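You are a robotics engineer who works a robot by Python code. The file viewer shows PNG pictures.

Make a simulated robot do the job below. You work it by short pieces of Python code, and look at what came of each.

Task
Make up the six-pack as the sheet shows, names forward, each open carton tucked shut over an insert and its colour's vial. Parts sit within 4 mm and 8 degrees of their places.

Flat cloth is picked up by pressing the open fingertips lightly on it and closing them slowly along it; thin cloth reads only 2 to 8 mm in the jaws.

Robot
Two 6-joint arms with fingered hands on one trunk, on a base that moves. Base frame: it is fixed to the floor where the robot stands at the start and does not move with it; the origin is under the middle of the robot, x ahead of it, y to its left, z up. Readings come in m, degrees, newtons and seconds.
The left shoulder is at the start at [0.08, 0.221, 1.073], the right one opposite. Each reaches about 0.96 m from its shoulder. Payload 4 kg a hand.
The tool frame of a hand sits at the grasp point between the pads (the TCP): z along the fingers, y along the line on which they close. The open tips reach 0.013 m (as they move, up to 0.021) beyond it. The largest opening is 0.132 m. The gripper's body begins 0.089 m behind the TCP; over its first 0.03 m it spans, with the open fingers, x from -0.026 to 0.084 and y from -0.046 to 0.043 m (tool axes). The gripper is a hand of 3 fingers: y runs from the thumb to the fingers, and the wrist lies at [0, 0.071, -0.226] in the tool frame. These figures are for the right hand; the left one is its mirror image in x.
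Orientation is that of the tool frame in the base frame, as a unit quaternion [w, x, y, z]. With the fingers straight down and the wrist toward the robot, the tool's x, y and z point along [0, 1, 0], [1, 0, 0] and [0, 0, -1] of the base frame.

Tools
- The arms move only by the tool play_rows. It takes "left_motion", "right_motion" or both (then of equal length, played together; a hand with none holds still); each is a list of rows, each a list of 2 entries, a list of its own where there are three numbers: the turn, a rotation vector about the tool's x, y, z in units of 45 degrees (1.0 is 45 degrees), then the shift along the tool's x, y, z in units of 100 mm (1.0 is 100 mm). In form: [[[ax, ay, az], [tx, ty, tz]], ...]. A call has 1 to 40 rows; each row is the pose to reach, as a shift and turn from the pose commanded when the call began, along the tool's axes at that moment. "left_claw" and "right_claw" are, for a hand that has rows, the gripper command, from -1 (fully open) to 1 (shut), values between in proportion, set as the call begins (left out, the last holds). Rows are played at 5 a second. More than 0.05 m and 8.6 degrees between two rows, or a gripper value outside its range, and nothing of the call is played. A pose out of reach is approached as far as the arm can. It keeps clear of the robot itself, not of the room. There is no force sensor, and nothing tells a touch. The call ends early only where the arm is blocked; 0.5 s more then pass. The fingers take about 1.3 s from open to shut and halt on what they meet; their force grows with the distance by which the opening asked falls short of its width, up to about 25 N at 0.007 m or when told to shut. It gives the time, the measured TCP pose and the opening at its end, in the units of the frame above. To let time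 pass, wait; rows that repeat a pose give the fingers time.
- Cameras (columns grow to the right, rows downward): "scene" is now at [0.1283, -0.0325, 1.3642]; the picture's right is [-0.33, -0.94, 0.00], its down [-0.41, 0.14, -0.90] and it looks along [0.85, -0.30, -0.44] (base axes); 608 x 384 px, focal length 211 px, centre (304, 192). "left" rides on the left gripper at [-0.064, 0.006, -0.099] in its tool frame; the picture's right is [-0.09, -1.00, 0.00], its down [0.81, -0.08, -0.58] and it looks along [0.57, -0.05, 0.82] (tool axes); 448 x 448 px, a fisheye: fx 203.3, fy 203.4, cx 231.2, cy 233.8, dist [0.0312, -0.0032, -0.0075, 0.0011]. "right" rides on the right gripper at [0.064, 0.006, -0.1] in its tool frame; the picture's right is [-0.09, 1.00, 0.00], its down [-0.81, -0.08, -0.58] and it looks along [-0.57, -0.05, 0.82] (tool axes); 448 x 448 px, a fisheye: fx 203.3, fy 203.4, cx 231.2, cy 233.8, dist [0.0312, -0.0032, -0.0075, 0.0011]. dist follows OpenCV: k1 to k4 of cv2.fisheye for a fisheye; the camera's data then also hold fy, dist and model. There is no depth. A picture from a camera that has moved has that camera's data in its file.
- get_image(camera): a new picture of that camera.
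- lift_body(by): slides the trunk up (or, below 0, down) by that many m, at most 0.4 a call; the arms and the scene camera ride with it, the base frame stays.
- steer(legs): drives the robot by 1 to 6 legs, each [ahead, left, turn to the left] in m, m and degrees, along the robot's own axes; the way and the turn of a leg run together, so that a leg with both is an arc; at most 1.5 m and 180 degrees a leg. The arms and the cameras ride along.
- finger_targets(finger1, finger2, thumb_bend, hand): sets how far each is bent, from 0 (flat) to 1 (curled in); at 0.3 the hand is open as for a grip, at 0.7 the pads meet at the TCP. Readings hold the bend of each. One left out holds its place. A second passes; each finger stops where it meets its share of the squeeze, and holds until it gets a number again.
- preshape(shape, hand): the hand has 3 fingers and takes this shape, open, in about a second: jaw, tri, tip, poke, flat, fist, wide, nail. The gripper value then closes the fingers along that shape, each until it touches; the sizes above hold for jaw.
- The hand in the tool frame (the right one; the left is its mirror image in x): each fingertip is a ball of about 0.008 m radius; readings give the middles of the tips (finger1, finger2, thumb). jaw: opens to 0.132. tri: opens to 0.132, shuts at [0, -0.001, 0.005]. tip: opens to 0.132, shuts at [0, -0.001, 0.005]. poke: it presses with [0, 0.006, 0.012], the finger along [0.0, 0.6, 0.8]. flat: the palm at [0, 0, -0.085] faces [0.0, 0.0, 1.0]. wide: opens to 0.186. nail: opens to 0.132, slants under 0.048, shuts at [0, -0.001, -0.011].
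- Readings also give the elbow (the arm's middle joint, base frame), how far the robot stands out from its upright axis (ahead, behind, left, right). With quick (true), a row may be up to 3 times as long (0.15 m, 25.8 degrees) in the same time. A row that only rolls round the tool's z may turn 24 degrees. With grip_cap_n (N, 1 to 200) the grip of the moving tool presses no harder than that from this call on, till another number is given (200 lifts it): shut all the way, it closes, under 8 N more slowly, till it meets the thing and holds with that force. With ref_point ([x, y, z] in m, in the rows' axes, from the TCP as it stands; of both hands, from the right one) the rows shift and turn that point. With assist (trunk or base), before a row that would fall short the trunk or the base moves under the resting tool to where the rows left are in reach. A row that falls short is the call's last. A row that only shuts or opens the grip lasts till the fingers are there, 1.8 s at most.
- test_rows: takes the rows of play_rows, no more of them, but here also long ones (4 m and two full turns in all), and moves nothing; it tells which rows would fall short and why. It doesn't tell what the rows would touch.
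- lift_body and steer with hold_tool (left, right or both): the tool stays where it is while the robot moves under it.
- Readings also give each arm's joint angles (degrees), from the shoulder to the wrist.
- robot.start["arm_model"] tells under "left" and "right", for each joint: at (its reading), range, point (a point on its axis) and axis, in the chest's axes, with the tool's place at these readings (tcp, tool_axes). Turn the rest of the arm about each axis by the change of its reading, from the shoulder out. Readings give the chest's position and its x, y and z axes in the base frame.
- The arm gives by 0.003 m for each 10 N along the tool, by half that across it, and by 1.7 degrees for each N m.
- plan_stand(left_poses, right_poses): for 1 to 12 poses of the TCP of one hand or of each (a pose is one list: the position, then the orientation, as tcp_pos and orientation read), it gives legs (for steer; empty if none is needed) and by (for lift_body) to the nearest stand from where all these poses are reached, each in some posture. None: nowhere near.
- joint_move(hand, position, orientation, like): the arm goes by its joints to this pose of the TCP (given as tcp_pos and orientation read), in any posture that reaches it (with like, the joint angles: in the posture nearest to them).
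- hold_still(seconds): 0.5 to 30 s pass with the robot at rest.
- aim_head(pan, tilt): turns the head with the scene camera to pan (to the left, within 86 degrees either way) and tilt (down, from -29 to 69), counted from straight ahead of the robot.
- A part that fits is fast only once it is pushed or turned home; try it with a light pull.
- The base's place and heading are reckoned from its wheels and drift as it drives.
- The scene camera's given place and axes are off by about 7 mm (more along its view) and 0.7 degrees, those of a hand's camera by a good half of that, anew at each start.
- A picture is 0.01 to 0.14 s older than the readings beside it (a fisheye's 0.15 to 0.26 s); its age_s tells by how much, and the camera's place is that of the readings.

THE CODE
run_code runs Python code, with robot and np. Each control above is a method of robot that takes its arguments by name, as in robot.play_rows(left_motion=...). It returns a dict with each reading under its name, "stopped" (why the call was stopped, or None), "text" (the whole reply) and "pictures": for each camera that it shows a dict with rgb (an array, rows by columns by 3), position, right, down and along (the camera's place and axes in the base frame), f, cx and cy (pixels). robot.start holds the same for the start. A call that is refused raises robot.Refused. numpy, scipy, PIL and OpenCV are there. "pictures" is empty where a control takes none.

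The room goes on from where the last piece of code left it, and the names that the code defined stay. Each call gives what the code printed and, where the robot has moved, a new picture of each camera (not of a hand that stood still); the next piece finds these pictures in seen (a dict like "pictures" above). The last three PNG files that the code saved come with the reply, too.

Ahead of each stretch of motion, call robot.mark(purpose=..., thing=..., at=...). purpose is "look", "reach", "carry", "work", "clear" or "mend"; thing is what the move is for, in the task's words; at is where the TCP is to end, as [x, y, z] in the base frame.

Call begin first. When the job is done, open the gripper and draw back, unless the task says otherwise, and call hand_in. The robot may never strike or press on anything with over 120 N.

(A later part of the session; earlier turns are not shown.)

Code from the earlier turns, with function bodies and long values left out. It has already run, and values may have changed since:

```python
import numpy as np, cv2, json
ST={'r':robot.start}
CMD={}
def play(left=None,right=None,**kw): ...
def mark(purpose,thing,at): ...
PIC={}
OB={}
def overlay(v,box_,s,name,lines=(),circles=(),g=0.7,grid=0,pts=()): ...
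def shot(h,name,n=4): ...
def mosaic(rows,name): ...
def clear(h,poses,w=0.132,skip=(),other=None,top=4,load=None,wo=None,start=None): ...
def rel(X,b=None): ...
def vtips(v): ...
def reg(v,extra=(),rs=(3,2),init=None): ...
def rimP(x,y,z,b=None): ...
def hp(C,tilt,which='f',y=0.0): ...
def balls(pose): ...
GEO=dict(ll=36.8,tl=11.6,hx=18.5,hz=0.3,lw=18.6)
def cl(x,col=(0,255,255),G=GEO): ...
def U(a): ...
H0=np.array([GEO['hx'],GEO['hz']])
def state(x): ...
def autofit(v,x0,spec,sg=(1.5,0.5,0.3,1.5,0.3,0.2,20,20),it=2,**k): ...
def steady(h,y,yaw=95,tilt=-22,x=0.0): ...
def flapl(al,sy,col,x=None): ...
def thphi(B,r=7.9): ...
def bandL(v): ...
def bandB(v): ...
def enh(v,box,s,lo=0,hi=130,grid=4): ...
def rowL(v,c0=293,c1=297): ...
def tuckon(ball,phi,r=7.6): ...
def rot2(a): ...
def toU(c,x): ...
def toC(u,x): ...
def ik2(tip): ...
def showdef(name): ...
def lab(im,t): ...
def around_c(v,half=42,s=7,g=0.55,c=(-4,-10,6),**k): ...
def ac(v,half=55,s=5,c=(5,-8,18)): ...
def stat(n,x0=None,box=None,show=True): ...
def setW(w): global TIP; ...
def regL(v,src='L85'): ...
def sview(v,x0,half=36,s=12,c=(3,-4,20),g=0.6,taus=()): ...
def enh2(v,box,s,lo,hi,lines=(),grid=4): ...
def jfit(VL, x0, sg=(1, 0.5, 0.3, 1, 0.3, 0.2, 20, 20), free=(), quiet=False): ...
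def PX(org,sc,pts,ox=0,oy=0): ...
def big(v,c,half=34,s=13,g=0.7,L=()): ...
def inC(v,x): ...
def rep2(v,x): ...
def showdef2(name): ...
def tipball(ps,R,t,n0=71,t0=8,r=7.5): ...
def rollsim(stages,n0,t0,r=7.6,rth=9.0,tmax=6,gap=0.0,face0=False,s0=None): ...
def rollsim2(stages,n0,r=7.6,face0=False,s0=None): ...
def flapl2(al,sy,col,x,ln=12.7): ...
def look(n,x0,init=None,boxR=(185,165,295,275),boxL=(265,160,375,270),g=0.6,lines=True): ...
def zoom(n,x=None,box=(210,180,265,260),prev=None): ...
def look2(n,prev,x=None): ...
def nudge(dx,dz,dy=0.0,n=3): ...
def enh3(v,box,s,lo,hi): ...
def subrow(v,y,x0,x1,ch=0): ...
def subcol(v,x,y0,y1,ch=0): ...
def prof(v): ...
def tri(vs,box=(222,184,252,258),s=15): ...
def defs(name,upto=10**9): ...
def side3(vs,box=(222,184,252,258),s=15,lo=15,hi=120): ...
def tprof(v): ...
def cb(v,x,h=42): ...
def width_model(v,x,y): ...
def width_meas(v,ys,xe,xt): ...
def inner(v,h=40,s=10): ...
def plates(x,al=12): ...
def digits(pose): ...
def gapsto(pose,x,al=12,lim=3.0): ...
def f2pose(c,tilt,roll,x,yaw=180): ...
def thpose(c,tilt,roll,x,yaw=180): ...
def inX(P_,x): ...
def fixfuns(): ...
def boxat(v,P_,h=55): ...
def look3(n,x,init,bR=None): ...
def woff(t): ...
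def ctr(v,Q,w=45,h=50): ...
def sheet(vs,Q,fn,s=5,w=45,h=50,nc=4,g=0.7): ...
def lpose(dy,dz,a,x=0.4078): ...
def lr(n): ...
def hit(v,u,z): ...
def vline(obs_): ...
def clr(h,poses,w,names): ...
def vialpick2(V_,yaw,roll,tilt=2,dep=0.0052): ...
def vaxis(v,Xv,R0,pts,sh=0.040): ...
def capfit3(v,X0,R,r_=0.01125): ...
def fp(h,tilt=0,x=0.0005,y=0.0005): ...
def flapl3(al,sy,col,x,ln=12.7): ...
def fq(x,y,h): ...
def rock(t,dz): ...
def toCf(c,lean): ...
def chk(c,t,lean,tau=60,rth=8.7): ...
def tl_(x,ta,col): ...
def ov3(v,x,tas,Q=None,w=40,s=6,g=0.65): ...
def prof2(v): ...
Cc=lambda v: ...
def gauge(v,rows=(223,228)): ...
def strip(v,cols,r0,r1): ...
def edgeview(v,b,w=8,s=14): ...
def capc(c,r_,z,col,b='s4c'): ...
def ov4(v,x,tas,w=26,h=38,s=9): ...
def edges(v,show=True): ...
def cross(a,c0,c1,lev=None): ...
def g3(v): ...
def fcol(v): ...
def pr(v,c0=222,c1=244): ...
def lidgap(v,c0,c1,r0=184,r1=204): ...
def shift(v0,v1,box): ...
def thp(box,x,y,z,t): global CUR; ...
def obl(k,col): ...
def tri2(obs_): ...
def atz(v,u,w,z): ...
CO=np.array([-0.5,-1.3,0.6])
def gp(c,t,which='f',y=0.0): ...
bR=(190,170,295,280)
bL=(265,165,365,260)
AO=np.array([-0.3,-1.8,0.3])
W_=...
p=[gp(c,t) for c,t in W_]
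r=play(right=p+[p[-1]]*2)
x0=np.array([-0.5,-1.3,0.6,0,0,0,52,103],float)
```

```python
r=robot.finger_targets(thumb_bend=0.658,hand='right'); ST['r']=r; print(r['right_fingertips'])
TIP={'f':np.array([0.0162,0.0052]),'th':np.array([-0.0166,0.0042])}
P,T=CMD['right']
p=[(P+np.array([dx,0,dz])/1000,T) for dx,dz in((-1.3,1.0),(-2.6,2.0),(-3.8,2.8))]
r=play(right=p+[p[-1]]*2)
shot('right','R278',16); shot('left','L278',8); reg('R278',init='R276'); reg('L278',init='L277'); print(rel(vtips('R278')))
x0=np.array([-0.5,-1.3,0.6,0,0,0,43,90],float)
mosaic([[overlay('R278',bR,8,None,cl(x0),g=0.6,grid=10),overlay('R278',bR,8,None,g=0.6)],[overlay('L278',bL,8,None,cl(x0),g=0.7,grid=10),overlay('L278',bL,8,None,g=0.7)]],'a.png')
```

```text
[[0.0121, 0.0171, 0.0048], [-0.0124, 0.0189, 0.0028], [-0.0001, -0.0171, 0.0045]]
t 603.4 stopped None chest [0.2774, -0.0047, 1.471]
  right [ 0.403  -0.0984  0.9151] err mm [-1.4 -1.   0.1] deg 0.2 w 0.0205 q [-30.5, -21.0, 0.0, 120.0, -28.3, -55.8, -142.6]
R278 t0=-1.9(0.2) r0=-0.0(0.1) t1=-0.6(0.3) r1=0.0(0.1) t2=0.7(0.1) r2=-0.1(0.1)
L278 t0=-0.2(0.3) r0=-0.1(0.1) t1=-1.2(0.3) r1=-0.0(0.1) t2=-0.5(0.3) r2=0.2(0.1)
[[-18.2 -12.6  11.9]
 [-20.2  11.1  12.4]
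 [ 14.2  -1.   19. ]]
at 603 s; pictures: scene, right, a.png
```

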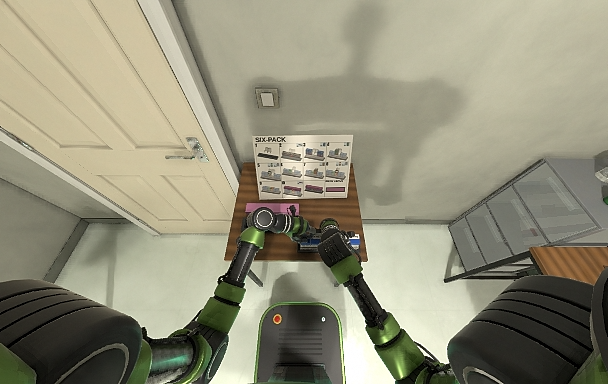

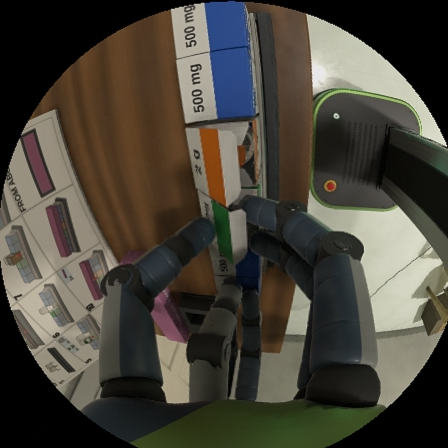

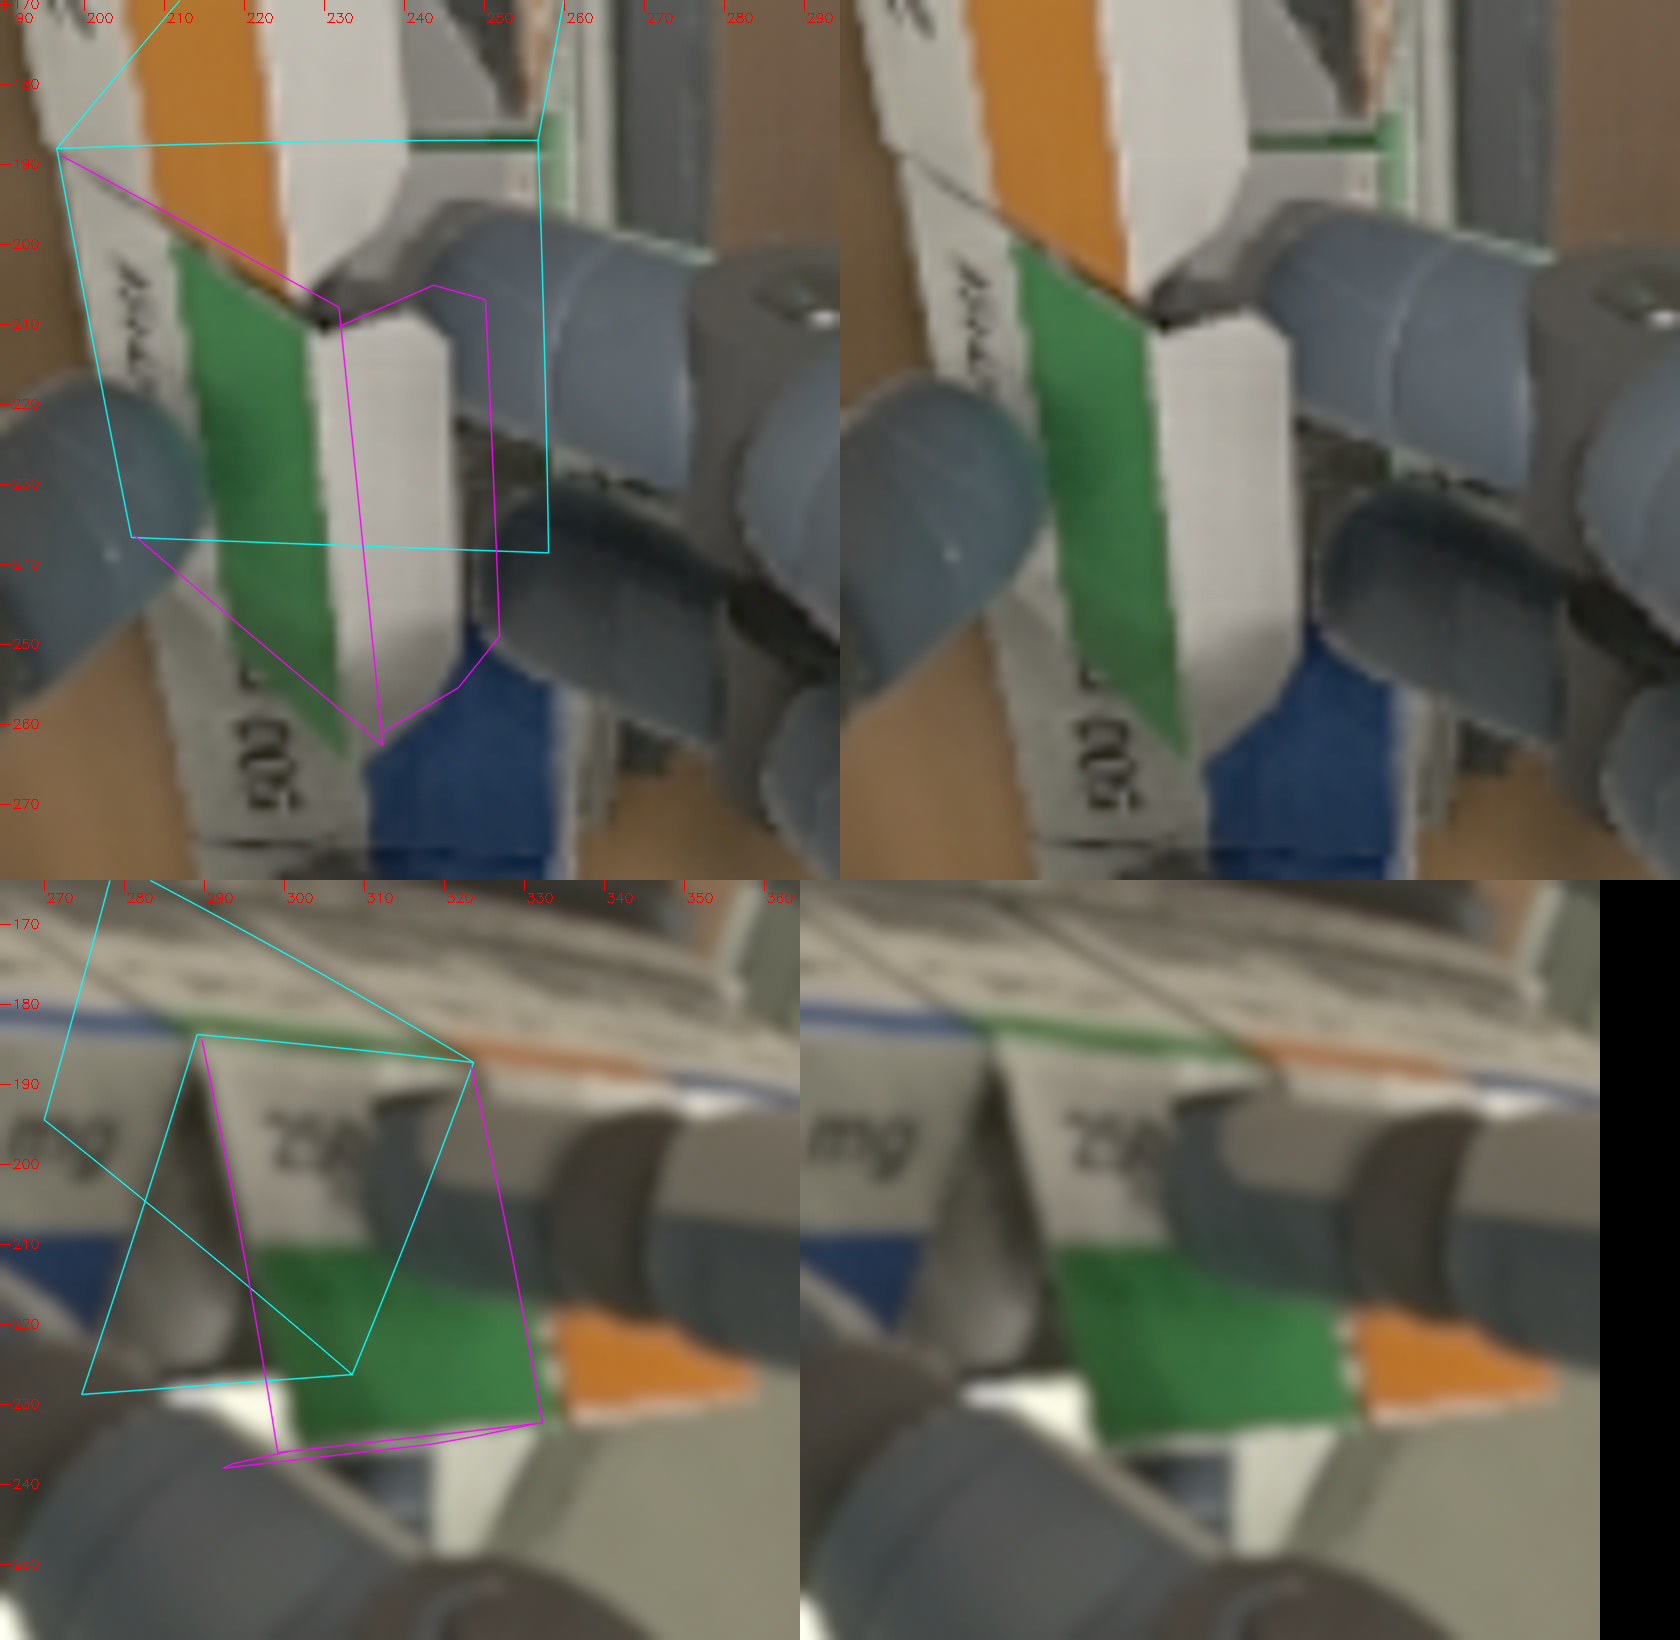

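```python
VL={'R278':{'hR-eR':[(198,190.5),(211,199.3),(227,210)],'eR-eL':[(227.9,213),(230.2,237),(232.6,261)],'hL-eL':[(219.3,250.5),(231.5,263.5)],'hR-hL':[(197.6,192),(201.5,214)],'tR-tL':[(245.8,214),(246.8,232),(247.7,249)],'FRT-BRT':[(243,188.2),(255,188.2)]},
    'L278':{'eR-eL':[(304,235.2),(330,232.8)],'hL-eL':[(289.5,186),(296,210),(301.5,232)],'hR-hL':[(292,184.8),(318,187.3)]}}
x1=jfit(VL,[-0.7,-1.3,0.6,0,0,0,46,90],sg=(1,0.7,0.4,1,0.5,0.5,20,20)); rep2('R278',x1)
VL={'R277':{'hR-eR':[(198,192.3),(213,201.3),(231.5,211.2)],'eR-eL':[(232.6,214),(235,240),(237.3,264)],'hL-eL':[(222,253.5),(236.3,266)],'hR-hL':[(196.6,195),(205,236)],'tR-tL':[(247.2,215),(248.3,233),(249.2,250)],'FRT-BRT':[(246,189.8),(257,189.8)]},
    'L277':{'eR-eL':[(303,233.7),(329,231.3)],'hL-eL':[(288.5,185),(295,209),(300,231)],'hR-hL':[(292,183),(316,185.5)]}}
x2=jfit(VL,[0.5,-1.3,0.6,0,0,0,44,104],sg=(1,0.7,0.4,1,0.5,0.5,20,20))
mosaic([[overlay('R278',bR,8,None,cl(x1),g=0.6,grid=10),overlay('L278',bL,8,None,cl(x1),g=0.7,grid=10)]],'a.png')
```

```text
dx=-0.5(0.2) dy=-0.8(0.2) dz=0.8(0.3) pitch=0.1(0.7) yaw=-0.1(0.3) roll=0.3(0.4) phi=47.2(0.8) tau=96.8(1.5) {}
balls [[-17.7, -11.9, 11.1], [-19.8, 11.8, 11.5], [14.6, -0.0, 18.2]] E [-6.5 27.3] tip [-14.1  18.3] psi 28.9 tipdist [np.float64(8.0), np.float64(8.9)] along/normal [[19.6, -2.0], [20.7, -0.1]] thumb n 9.3
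dx=1.1(0.2) dy=-1.5(0.2) dz=0.2(0.3) pitch=0.5(0.7) yaw=0.6(0.3) roll=-0.0(0.4) phi=43.1(0.8) tau=106.1(1.2) {'L277:hL-eL': [2.1, 0.7, -0.2]}
at 603 s; pictures: a.png
```

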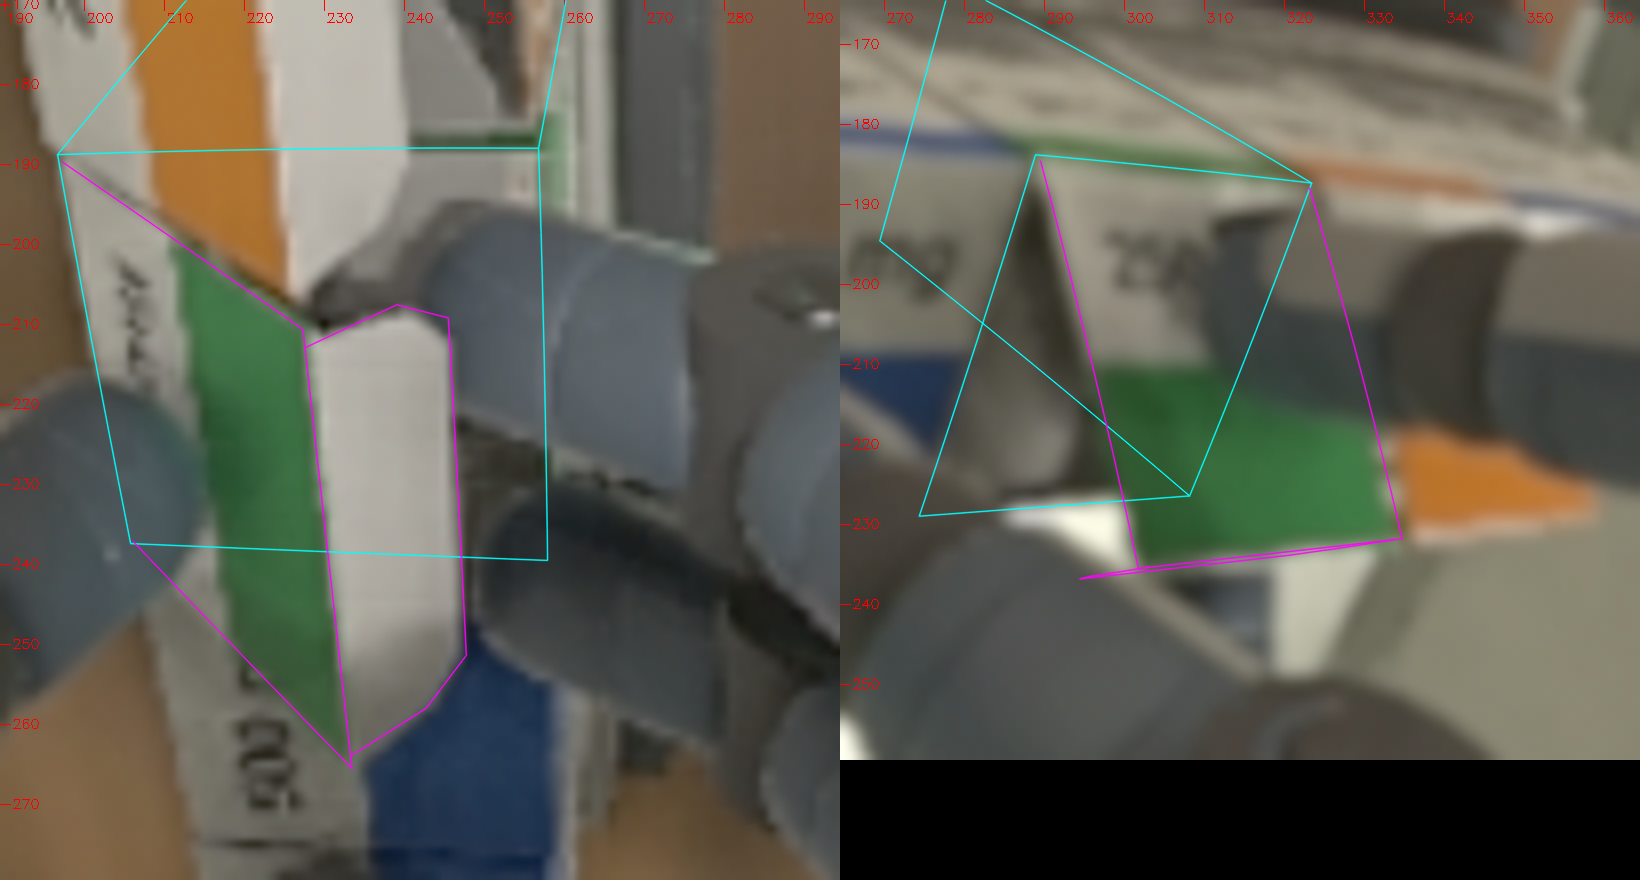

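```python
TIP={'f':np.array([0.0168,0.0050]),'th':np.array([-0.0168,0.0043])}
print(balls(CMD['right']),inC('R278',x1))
CO=np.array([-0.4,-0.9,0.7]); AO=np.array([0.6,-1.0,0.0])
W_=[((-20,10.6),-15),((-22.5,9.8),-19),((-25.5,9.4),-22.5),((-28.5,9.3),-23.5),((-30.5,9.2),-21.5),((-30.6,8.9),-19),((-30,8.5),-17.3)]
for c,t in W_: print(c,t,np.round(chk(c,t,0,97,9.4)[:3],1),balls(hp(c,t))[1])
p=[gp(c,t) for c,t in W_]
clear('right',p,w=0.017,skip=[k for k in OB if k.startswith(('s4cl','s4ct','s4cf','s3','glid'))],other=[CMD['left']],wo=0.016,top=5)
```

```text
[array([-19.9,  12.1]), array([12.9, 19.2])] [[-17.7 -11.9  11.1]
 [-19.8  11.8  11.5]
 [ 14.6  -0.   18.2]]
(-20, 10.6) -15 [45.5  1.3  3.4] [12.3 20. ]
(-22.5, 9.8) -19 [41.8  1.4  3.1] [ 9.  21.4]
(-25.5, 9.4) -22.5 [38.7  2.6  4.2] [ 5.3 22.9]
(-28.5, 9.3) -23.5 [34.9  4.1  6.1] [ 2.  23.3]
(-30.5, 9.2) -21.5 [31.2  5.4  7.5] [ 0.5 22.2]
(-30.6, 8.9) -19 [28.4  5.3  7.4] [ 0.9 20.5]
(-30, 8.5) -17.3 [26.8  4.7  6.7] [ 1.9 19.2]
right rows 7 step 0.004 4.0 margin 27 dq 7 | olid 3mm r0 f; s2 5mm r1 f; s4c 6mm r1 f; OTHER 20mm r3 th/th; s1b 39mm r1 f
at 603 s; pictures: none, as the robot has not moved
```

```python
mark('work','lid of the green carton',p[-1][0])
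r=play(right=p+[p[-1]]*2)
shot('right','R279',20); shot('left','L279',8); reg('R279',init='R259'); reg('L279',init='L278'); print(rel(vtips('R279')))
x0=np.array([-0.5,-0.9,0.7,0,0,0,26,97],float)
bR=(180,175,275,270)
mosaic([[overlay('R279',bR,10,None,cl(x0),g=0.6,grid=10),overlay('R279',bR,10,None,g=0.6)]],'a.png')
```

```text
t 605.2 stopped None chest [0.2772, -0.0047, 1.471]
  right [ 0.3909 -0.0986  0.9146] err mm [-1.5 -0.8  0.9] deg 0.3 w 0.0205 q [-35.3, -25.9, 0.0, 120.7, -39.2, -50.3, -131.3]
R279 t0=-0.5(0.2) r0=0.1(0.1) t1=-0.5(0.2) r1=-0.0(0.1) t2=-0.5(0.1) r2=0.1(0.1)
L279 t0=-0.2(0.2) r0=-0.3(0.1) t1=-1.6(0.3) r1=0.0(0.1) t2=-0.8(0.3) r2=0.1(0.1)
[[-30.1 -13.    9.1]
 [-30.5  10.8   9.4]
 [  2.1  -2.4  21.1]]
at 605 s; pictures: scene, right, a.png
```

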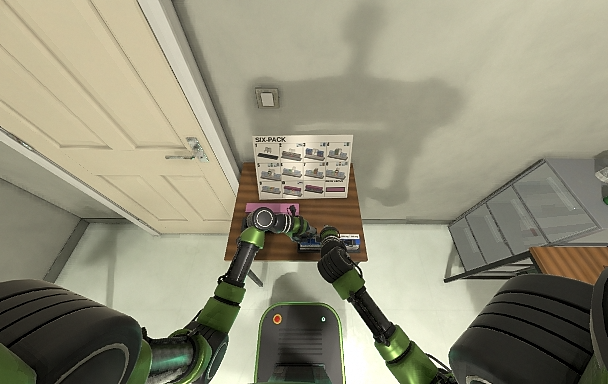

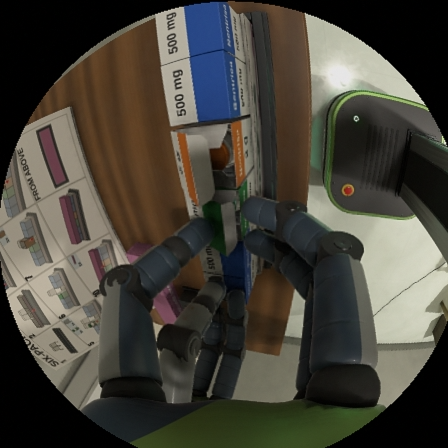

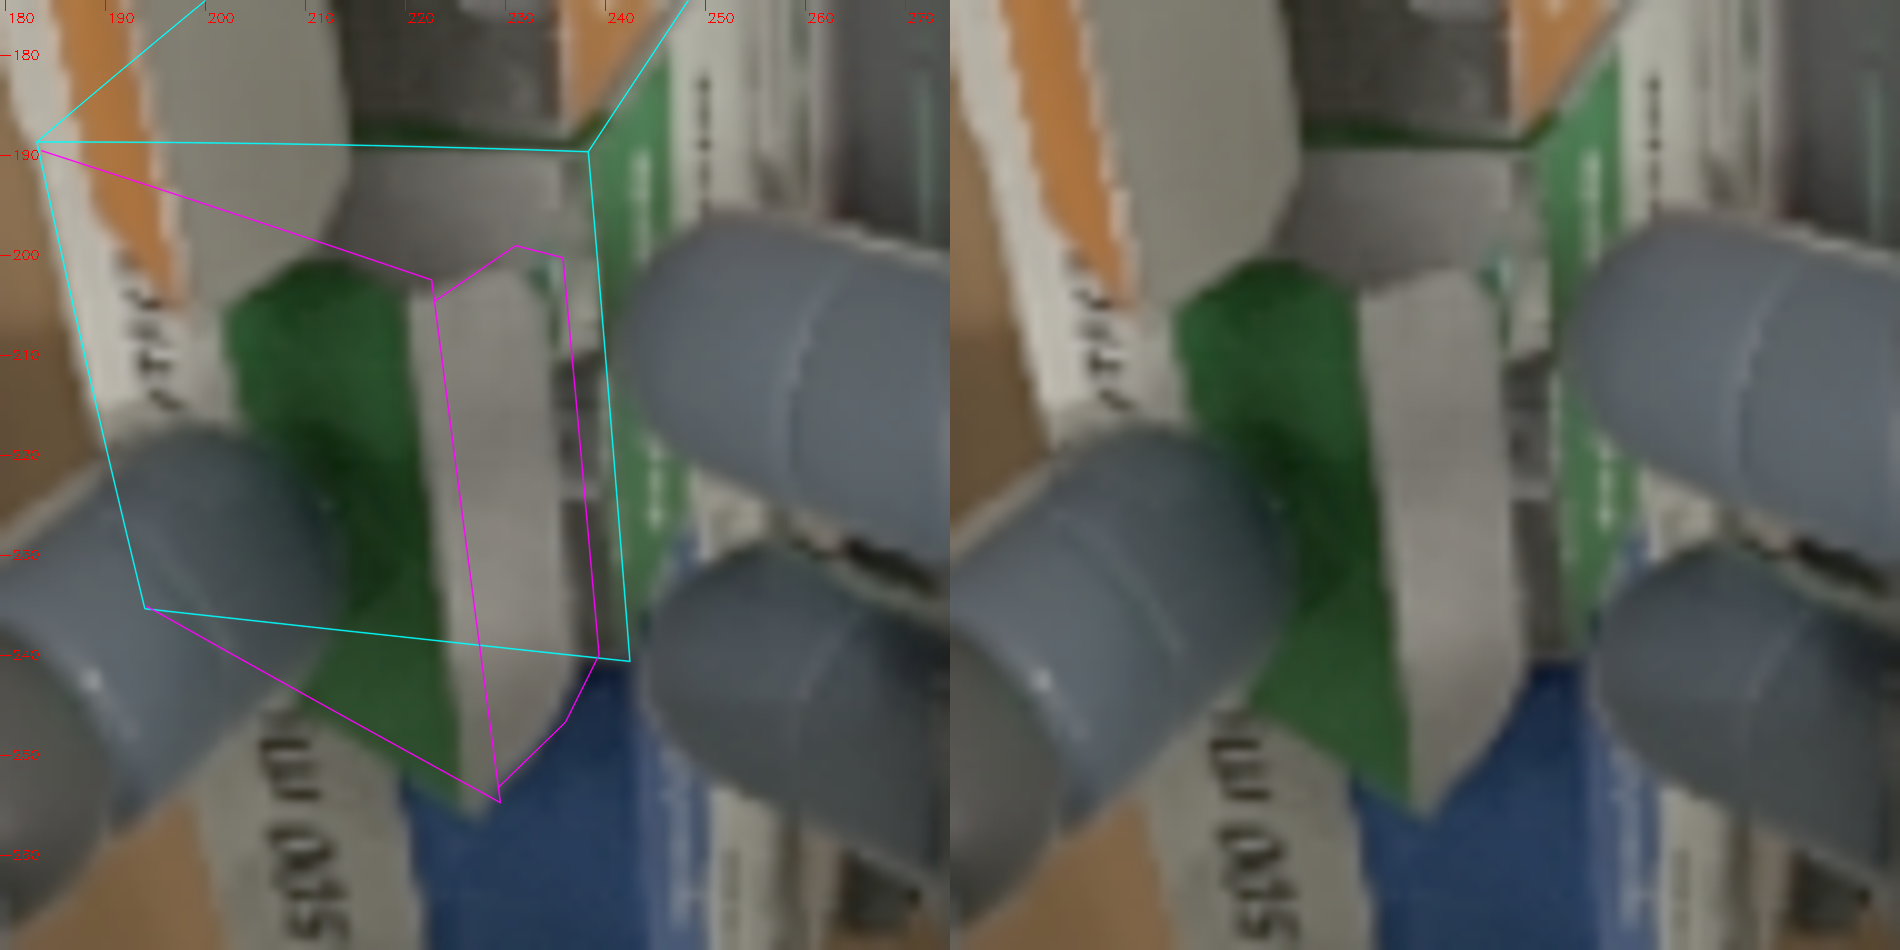

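```python
VL={'R279':{'hR-eR':[(213,200.6),(220,202.7)],'eR-eL':[(220.7,206),(223.3,230),(226,254)],'hL-eL':[(211,247),(225.5,256.3)],'tR-tL':[(234.8,210),(236,226),(237.3,240)],'FRT-BRT':[(218,189.3),(237,189.6)],'FRT-FLT':[(238.6,192),(240.2,218),(241.3,236)]}}
x1=jfit(VL,[-0.5,-0.9,0.7,0,0,0,29,97],sg=(1,0.7,0.3,0.5,0.5,0.4,20,20)); rep2('R279',x1); print('tip radius',np.linalg.norm(state(x1)[1]-H0))
r=robot.finger_targets(thumb_bend=0.688,hand='right'); ST['r']=r; print(r['right_fingertips'])
r=robot.hold_still(seconds=0.5); ST['r']=r
shot('right','R280',20); reg('R280',init='R279')
def pr(v,c0=222,c1=246):
    A=PIC[v]['rgb'].astype(float)
    for rows in((191,195),(223,228)):
        a=A[rows[0]:rows[1]].mean(0); print(v,rows,'c%d R'%c0,np.round(a[c0:c1,0]).astype(int).tolist(),'\n                     G',np.round(a[c0:c1,1]).astype(int).tolist())
pr('R279'); pr('R280')
bb=(200,183,265,260)
mosaic([[overlay('R279',bb,14,None,g=0.6,grid=5),overlay('R280',bb,14,None,g=0.6,grid=5)]],'a.png')
```

```text
dx=-0.2(0.2) dy=-1.0(0.3) dz=0.8(0.3) pitch=-0.1(0.5) yaw=-0.6(0.4) roll=0.6(0.5) phi=28.9(0.5) tau=97.6(1.4) {}
balls [[-29.7, -12.5, 8.5], [-30.4, 11.3, 8.5], [2.4, -1.2, 20.3]] E [-13.7  18.1] tip [-18.    7.1] psi 10.6 tipdist [np.float64(11.8), np.float64(12.5)] along/normal [[14.8, 11.4], [15.0, 12.1]] thumb n 9.7
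tip radius 37.12806136674788
[[0.0117, 0.016, 0.0053], [-0.0121, 0.0165, 0.0049], [-0.0002, -0.0131, 0.0037]]
R280 t0=-0.4(0.2) r0=0.2(0.1) t1=-0.2(0.2) r1=0.2(0.1) t2=-0.2(0.1) r2=0.1(0.1)
R279 (191, 195) c222 R [52, 54, 56, 59, 61, 64, 66, 68, 71, 73, 75, 78, 83, 86, 59, 50, 48, 44, 33, 32, 38, 66, 82, 37] 
                     G [50, 53, 55, 57, 59, 62, 64, 66, 68, 70, 72, 76, 81, 84, 58, 53, 60, 68, 67, 69, 72, 94, 109, 66]
R279 (223, 228) c222 R [16, 50, 79, 82, 82, 81, 82, 83, 84, 83, 83, 82, 82, 81, 49, 38, 40, 41, 39, 43, 37, 31, 39, 71] 
                     G [24, 53, 78, 79, 79, 79, 79, 80, 81, 80, 80, 79, 79, 78, 47, 37, 39, 41, 44, 59, 62, 59, 66, 95]
R280 (191, 195) c222 R [46, 48, 51, 54, 56, 58, 60, 62, 63, 65, 66, 69, 73, 76, 57, 50, 51, 48, 36, 32, 42, 68, 79, 37] 
                     G [44, 47, 49, 52, 54, 56, 57, 59, 61, 63, 64, 66, 70, 74, 56, 54, 64, 74, 72, 71, 78, 98, 108, 68]
R280 (223, 228) c222 R [7, 6, 6, 7, 7, 9, 26, 56, 88, 88, 88, 88, 89, 89, 90, 90, 84, 69, 50, 47, 37, 31, 40, 69] 
                     G [24, 25, 27, 30, 30, 29, 39, 61, 87, 85, 85, 85, 86, 86, 87, 88, 82, 68, 55, 62, 62, 60, 68, 94]
at 607 s; pictures: scene, right, a.png
```

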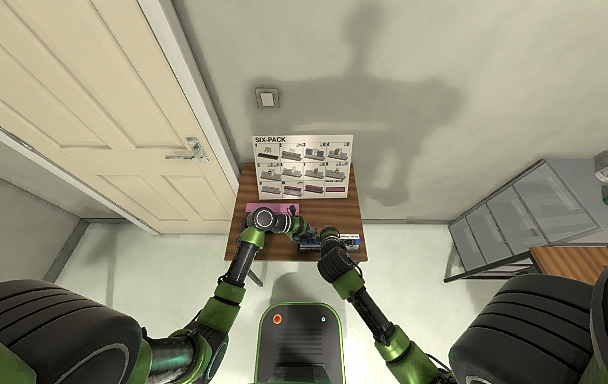

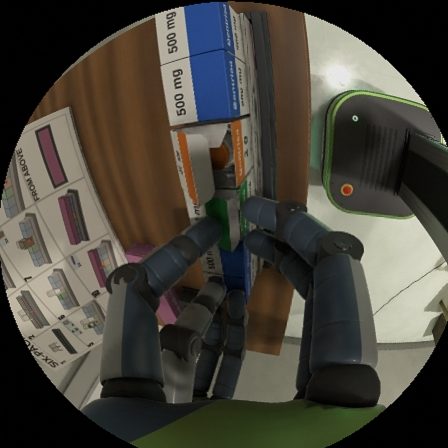

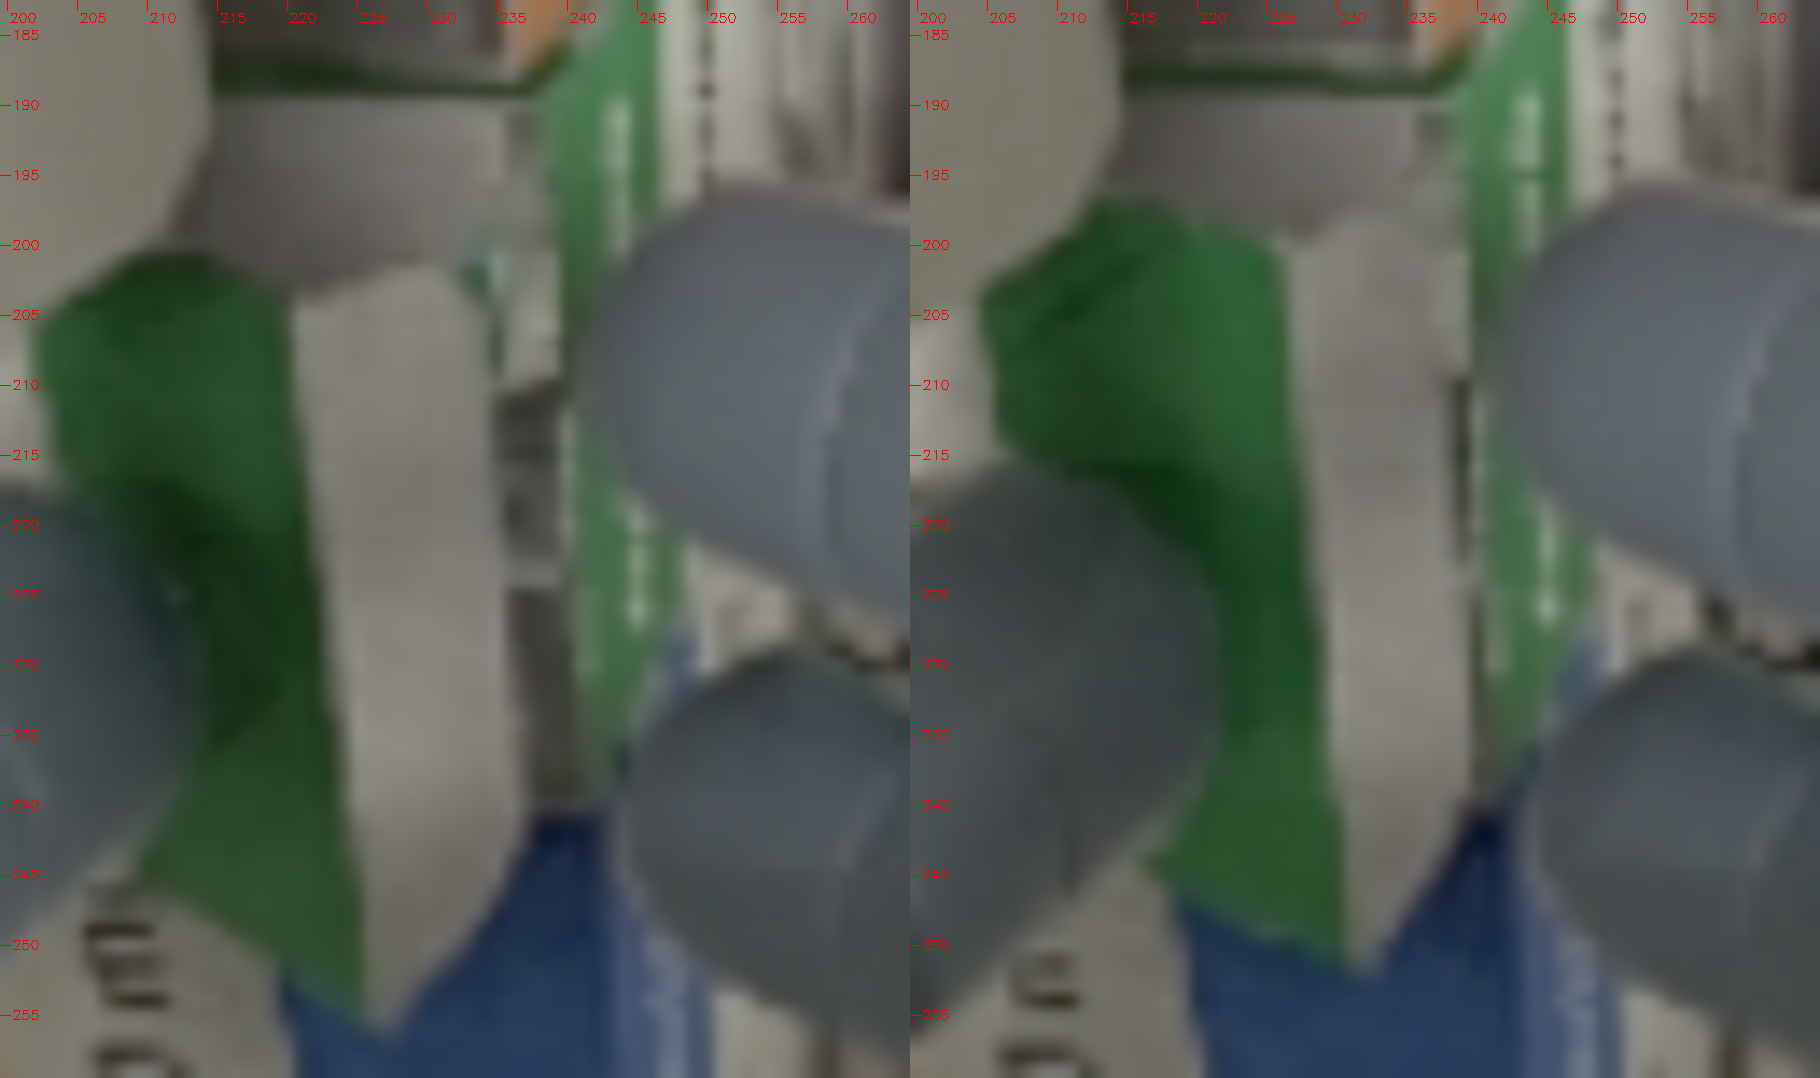

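```python
def gw(v,rows=(225,229)):
    a=PIC[v]['rgb'].astype(float)[rows[0]:rows[1]].mean(0); R_=a[:,0]; d=a[:,1]-a[:,0]
    i0=216+int(np.argmax(R_[216:240]>0.5*R_[216:240].max())); hi=R_[i0+2:i0+6].mean(); lo=R_[i0-4:i0-2].mean(); lid=cross(R_,i0-2,i0+1,(hi+lo)/2)
    j=i0+6+int(np.argmax(R_[i0+6:246]<0.72*R_[i0+5:i0+9].mean())); hi=R_[j-4:j-2].mean(); lo=R_[j+1:j+3].min(); tip=cross(R_,j-2,j+1,(hi+lo)/2)
    e=PIC[v]['rgb'].astype(float)[190:194].mean(0); rim=cross(e[:,1]-e[:,0],234,242)
    print(v,'lid %.2f tip %.2f width %.2f rimtop %.2f lid-rim %.2f'%(lid,tip,tip-lid,rim,lid-rim),np.round(R_[j-4:j+6]).astype(int).tolist())
def ft(n,**k):
    r=robot.finger_targets(hand='right',**k); r=robot.hold_still(seconds=0.5); ST['r']=r; print(r['right_fingertips'],r['right_bend']); shot('right','R%d'%n,20)
mark('work','tuck flap of the green carton',CMD['right'][0])
ft(281,finger1=0.679,finger2=0.679,thumb_bend=0.658)
for v in('R279','R280','R281'): gw(v)
reg('R281',init='R279'); rep2('R281',x1)
mosaic([[overlay('R279',bb,14,None,g=0.6,grid=5),overlay('R281',bb,14,None,g=0.6,grid=5)]],'a.png')
```

```text
[[0.0121, 0.0139, 0.0057], [-0.012, 0.0131, 0.0053], [0.0002, -0.0179, 0.0041]] [0.67, 0.67, 0.64]
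R279 lid 222.98 tip 235.68 width 12.70 rimtop 238.35 lid-rim -15.37 [85, 83, 83, 84, 40, 25, 26, 30, 36, 47]
R280 lid 229.02 tip 239.07 width 10.04 rimtop 238.21 lid-rim -9.19 [90, 90, 85, 68, 40, 50, 42, 32, 40, 65]
R281 lid 223.17 tip 235.84 width 12.67 rimtop 238.25 lid-rim -15.08 [82, 81, 82, 85, 38, 15, 10, 16, 24, 33]
R281 t0=-0.2(0.2) r0=0.1(0.1) t1=-0.3(0.2) r1=0.1(0.1) t2=-0.2(0.1) r2=0.1(0.1)
balls [[-28.0, -12.6, 8.5], [-27.5, 11.5, 8.9], [1.8, -0.4, 19.3]] E [-13.7  18.1] tip [-18.    7.1] psi 10.6 tipdist [np.float64(10.1), np.float64(9.7)] along/normal [[14.2, 9.8], [13.6, 9.5]] thumb n 8.5
at 608 s; pictures: scene, a.png
```

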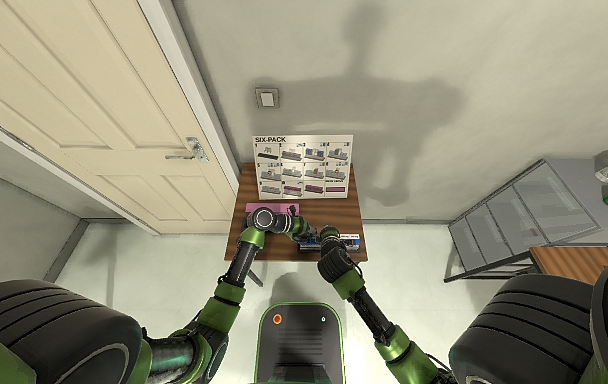

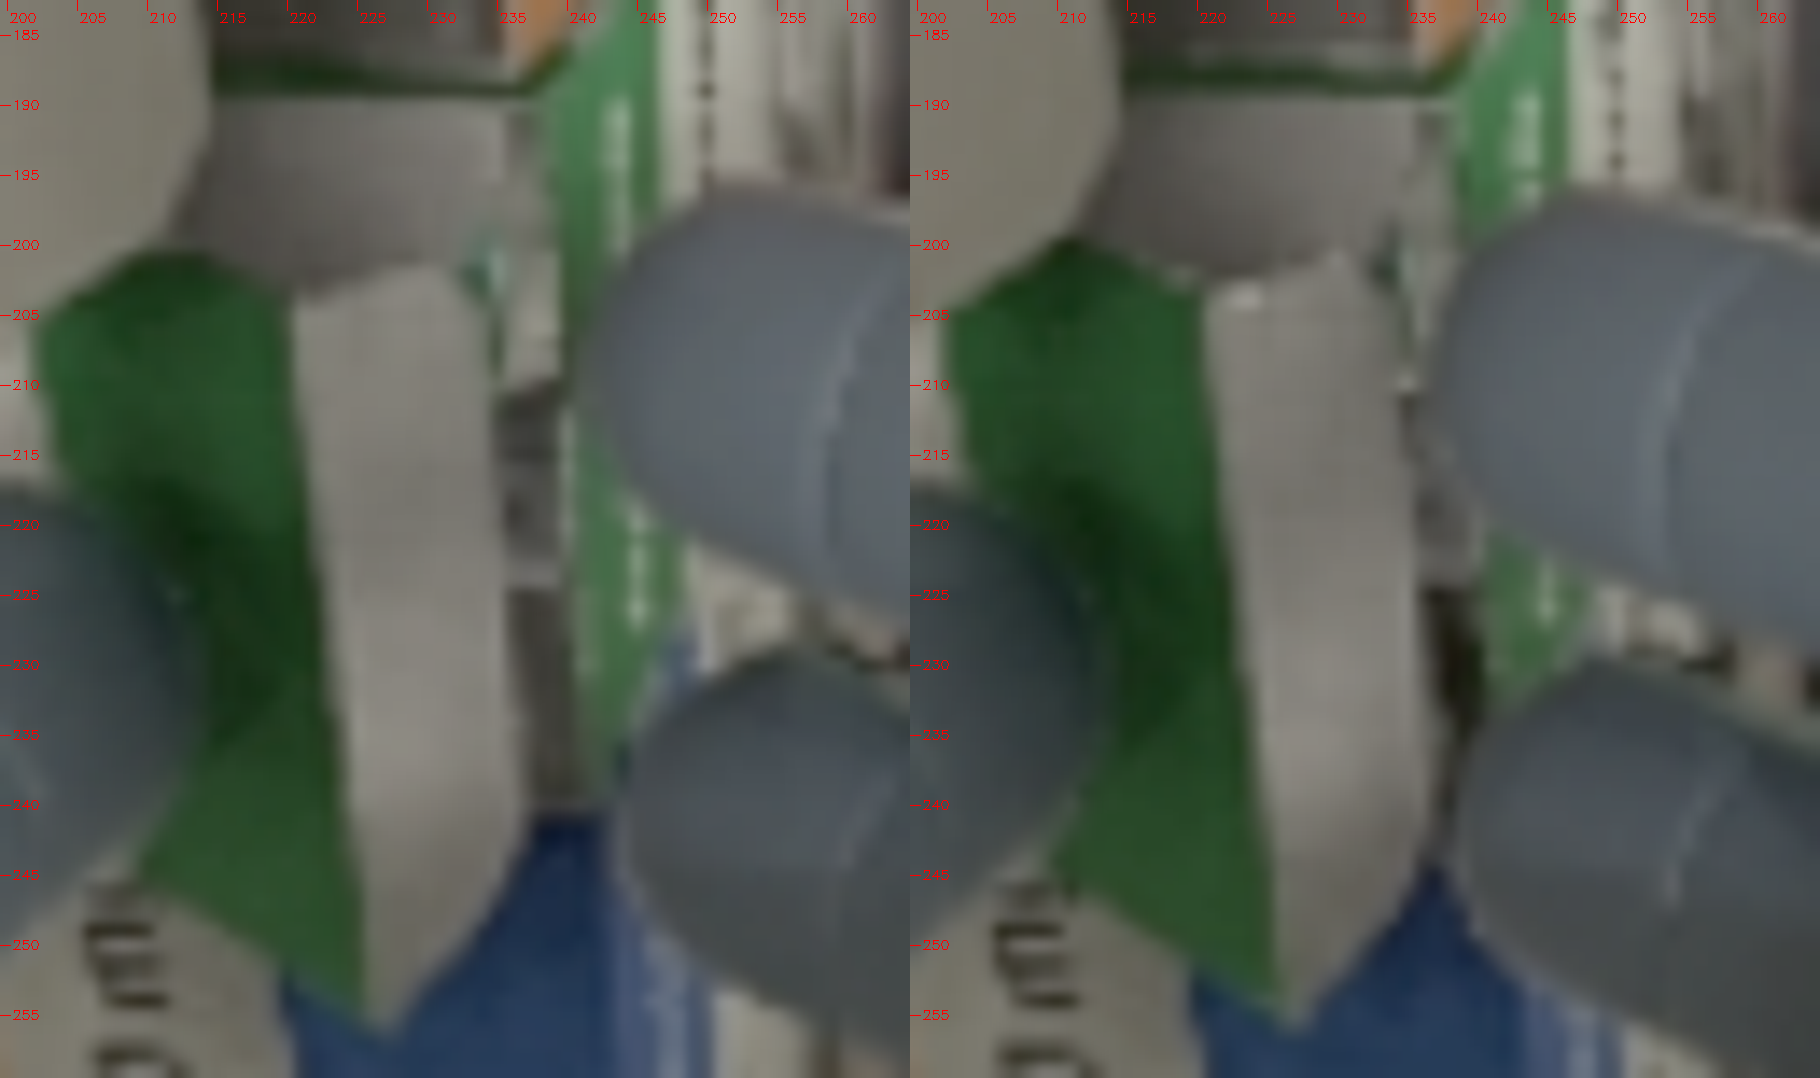

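```python
ft(282,finger1=0.6905,finger2=0.6905)
for v in('R281','R282'): gw(v)
reg('R282',init='R279'); rep2('R282',x1)
mosaic([[overlay('R281',bb,14,None,g=0.6,grid=5),overlay('R282',bb,14,None,g=0.6,grid=5)]],'a.png')
```

```text
[[0.0118, 0.0097, 0.0053], [-0.012, 0.0102, 0.0046], [0.0002, -0.0179, 0.0041]] [0.69, 0.69, 0.64]
R281 lid 223.17 tip 235.84 width 12.67 rimtop 238.25 lid-rim -15.08 [82, 81, 82, 85, 38, 15, 10, 16, 24, 33]
R282 lid 223.13 tip 235.78 width 12.65 rimtop 238.19 lid-rim -15.06 [78, 77, 77, 80, 39, 21, 18, 22, 30, 40]
R282 t0=-0.4(0.2) r0=0.2(0.1) t1=-0.2(0.2) r1=0.1(0.1) t2=-0.1(0.1) r2=0.1(0.1)
balls [[-24.1, -12.2, 10.1], [-25.0, 11.6, 10.4], [1.9, -0.3, 19.3]] E [-13.7  18.1] tip [-18.    7.1] psi 10.6 tipdist [np.float64(6.8), np.float64(7.7)] along/normal [[11.2, 6.8], [11.3, 7.7]] thumb n 8.6
at 609 s; pictures: scene, right, a.png
```

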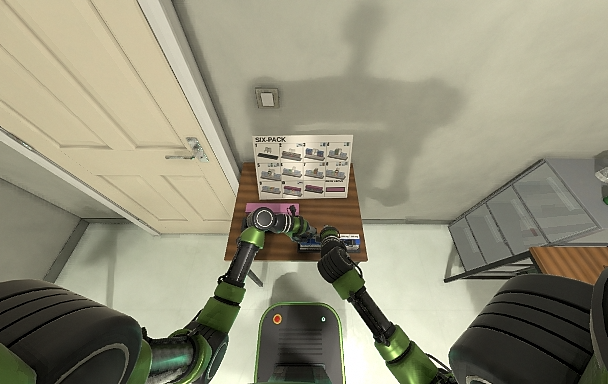

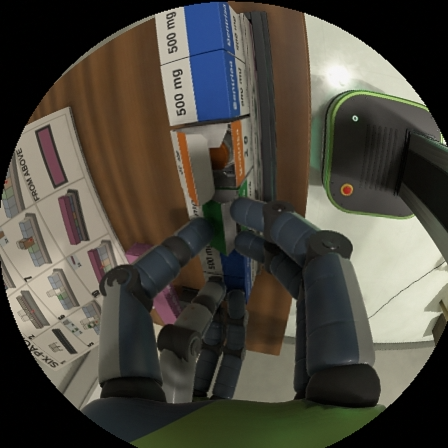

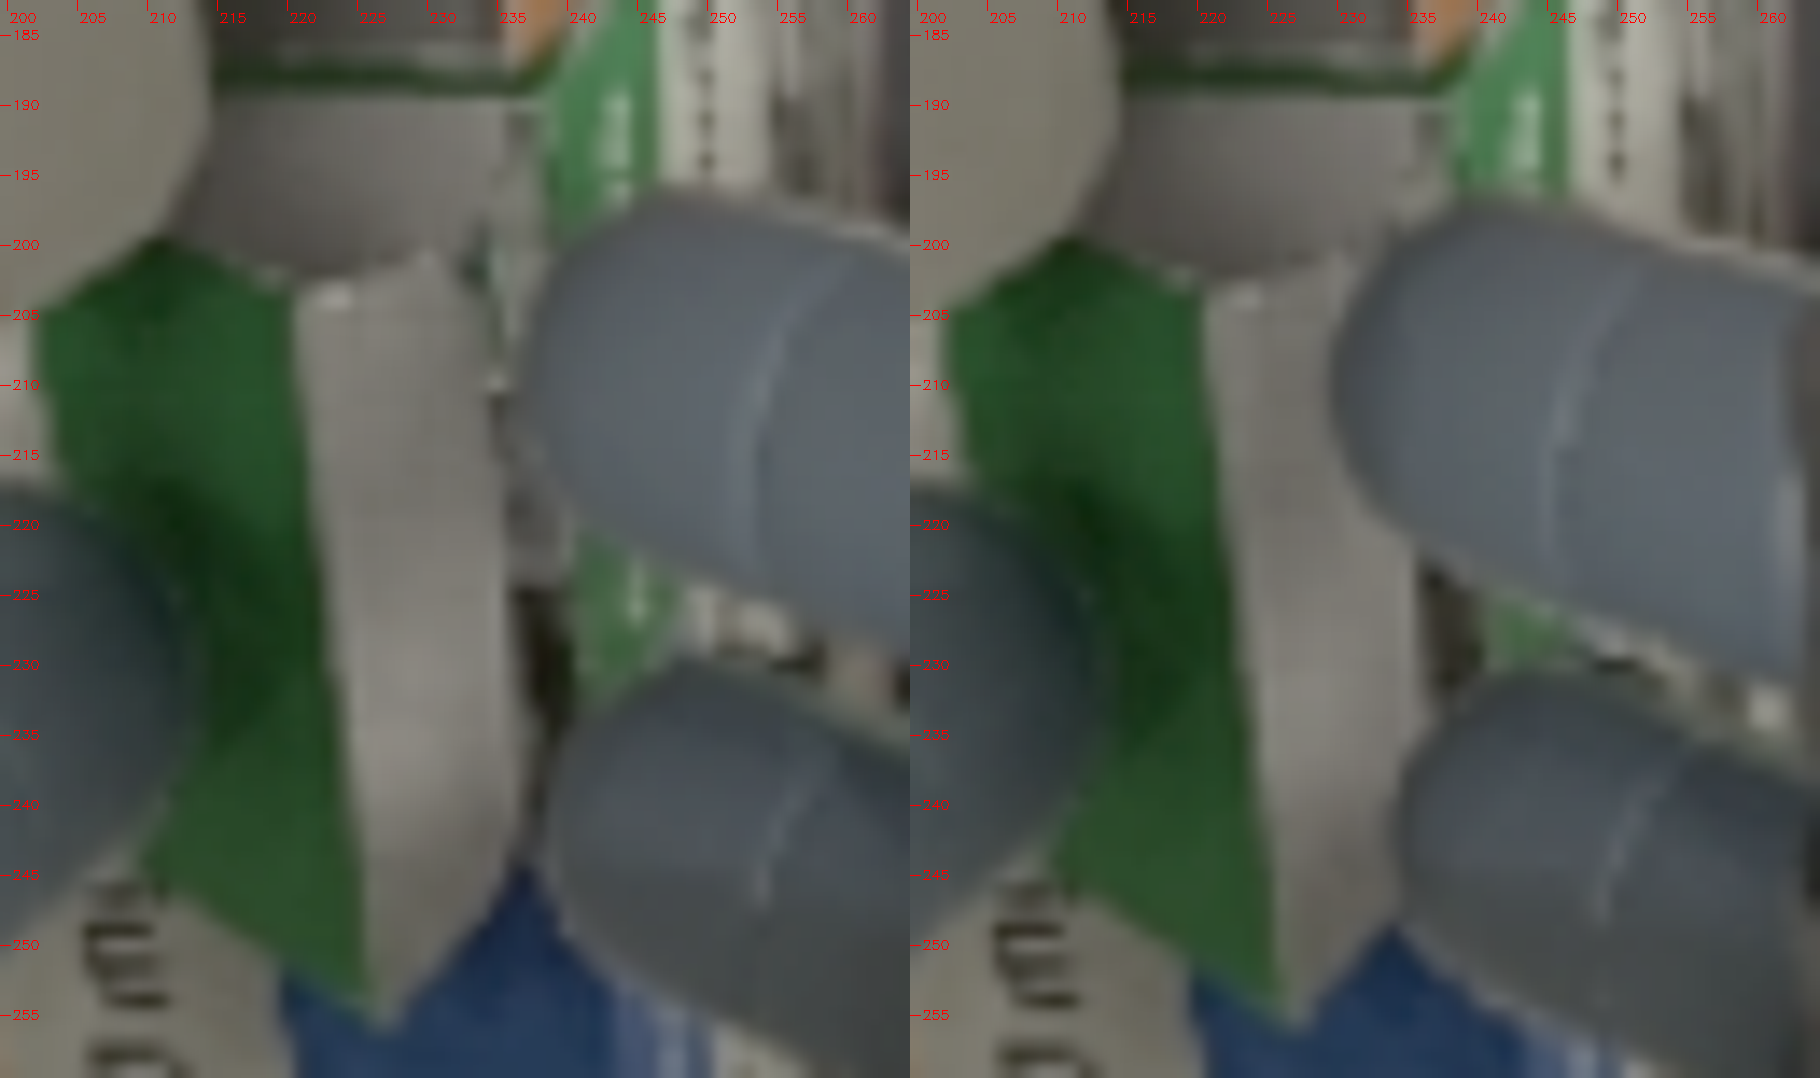

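```python
ft(283,finger2=0.7005)
for v in('R282','R283'): gw(v)
def fc(v):
    A=PIC[v]['rgb'].astype(float)
    a=A[208:213].mean(0); b=A[240:245].mean(0)
    print(v,'f1',np.round(a[224:236,0]).astype(int).tolist(),'f2',np.round(b[226:240,0]).astype(int).tolist())
fc('R282'); fc('R283')
mosaic([[overlay('R282',bb,14,None,g=0.6,grid=5),overlay('R283',bb,14,None,g=0.6,grid=5)]],'a.png')
```

```text
[[0.0118, 0.0097, 0.0053], [-0.0121, 0.0079, 0.0052], [0.0002, -0.0179, 0.0041]] [0.69, 0.7, 0.64]
R282 lid 223.13 tip 235.78 width 12.65 rimtop 238.19 lid-rim -15.06 [78, 77, 77, 80, 39, 21, 18, 22, 30, 40]
R283 lid 223.07 tip 235.19 width 12.12 rimtop 238.11 lid-rim -15.04 [76, 74, 72, 68, 52, 27, 18, 19, 22, 31]
R282 f1 [70, 65, 64, 63, 62, 53, 32, 30, 31, 33, 36, 39] f2 [60, 64, 63, 60, 57, 56, 56, 49, 36, 25, 28, 30, 30, 32]
R283 f1 [65, 61, 60, 59, 57, 49, 32, 30, 31, 33, 36, 39] f2 [56, 58, 58, 57, 57, 38, 29, 26, 28, 30, 31, 32, 33, 33]
at 611 s; pictures: scene, a.png
```

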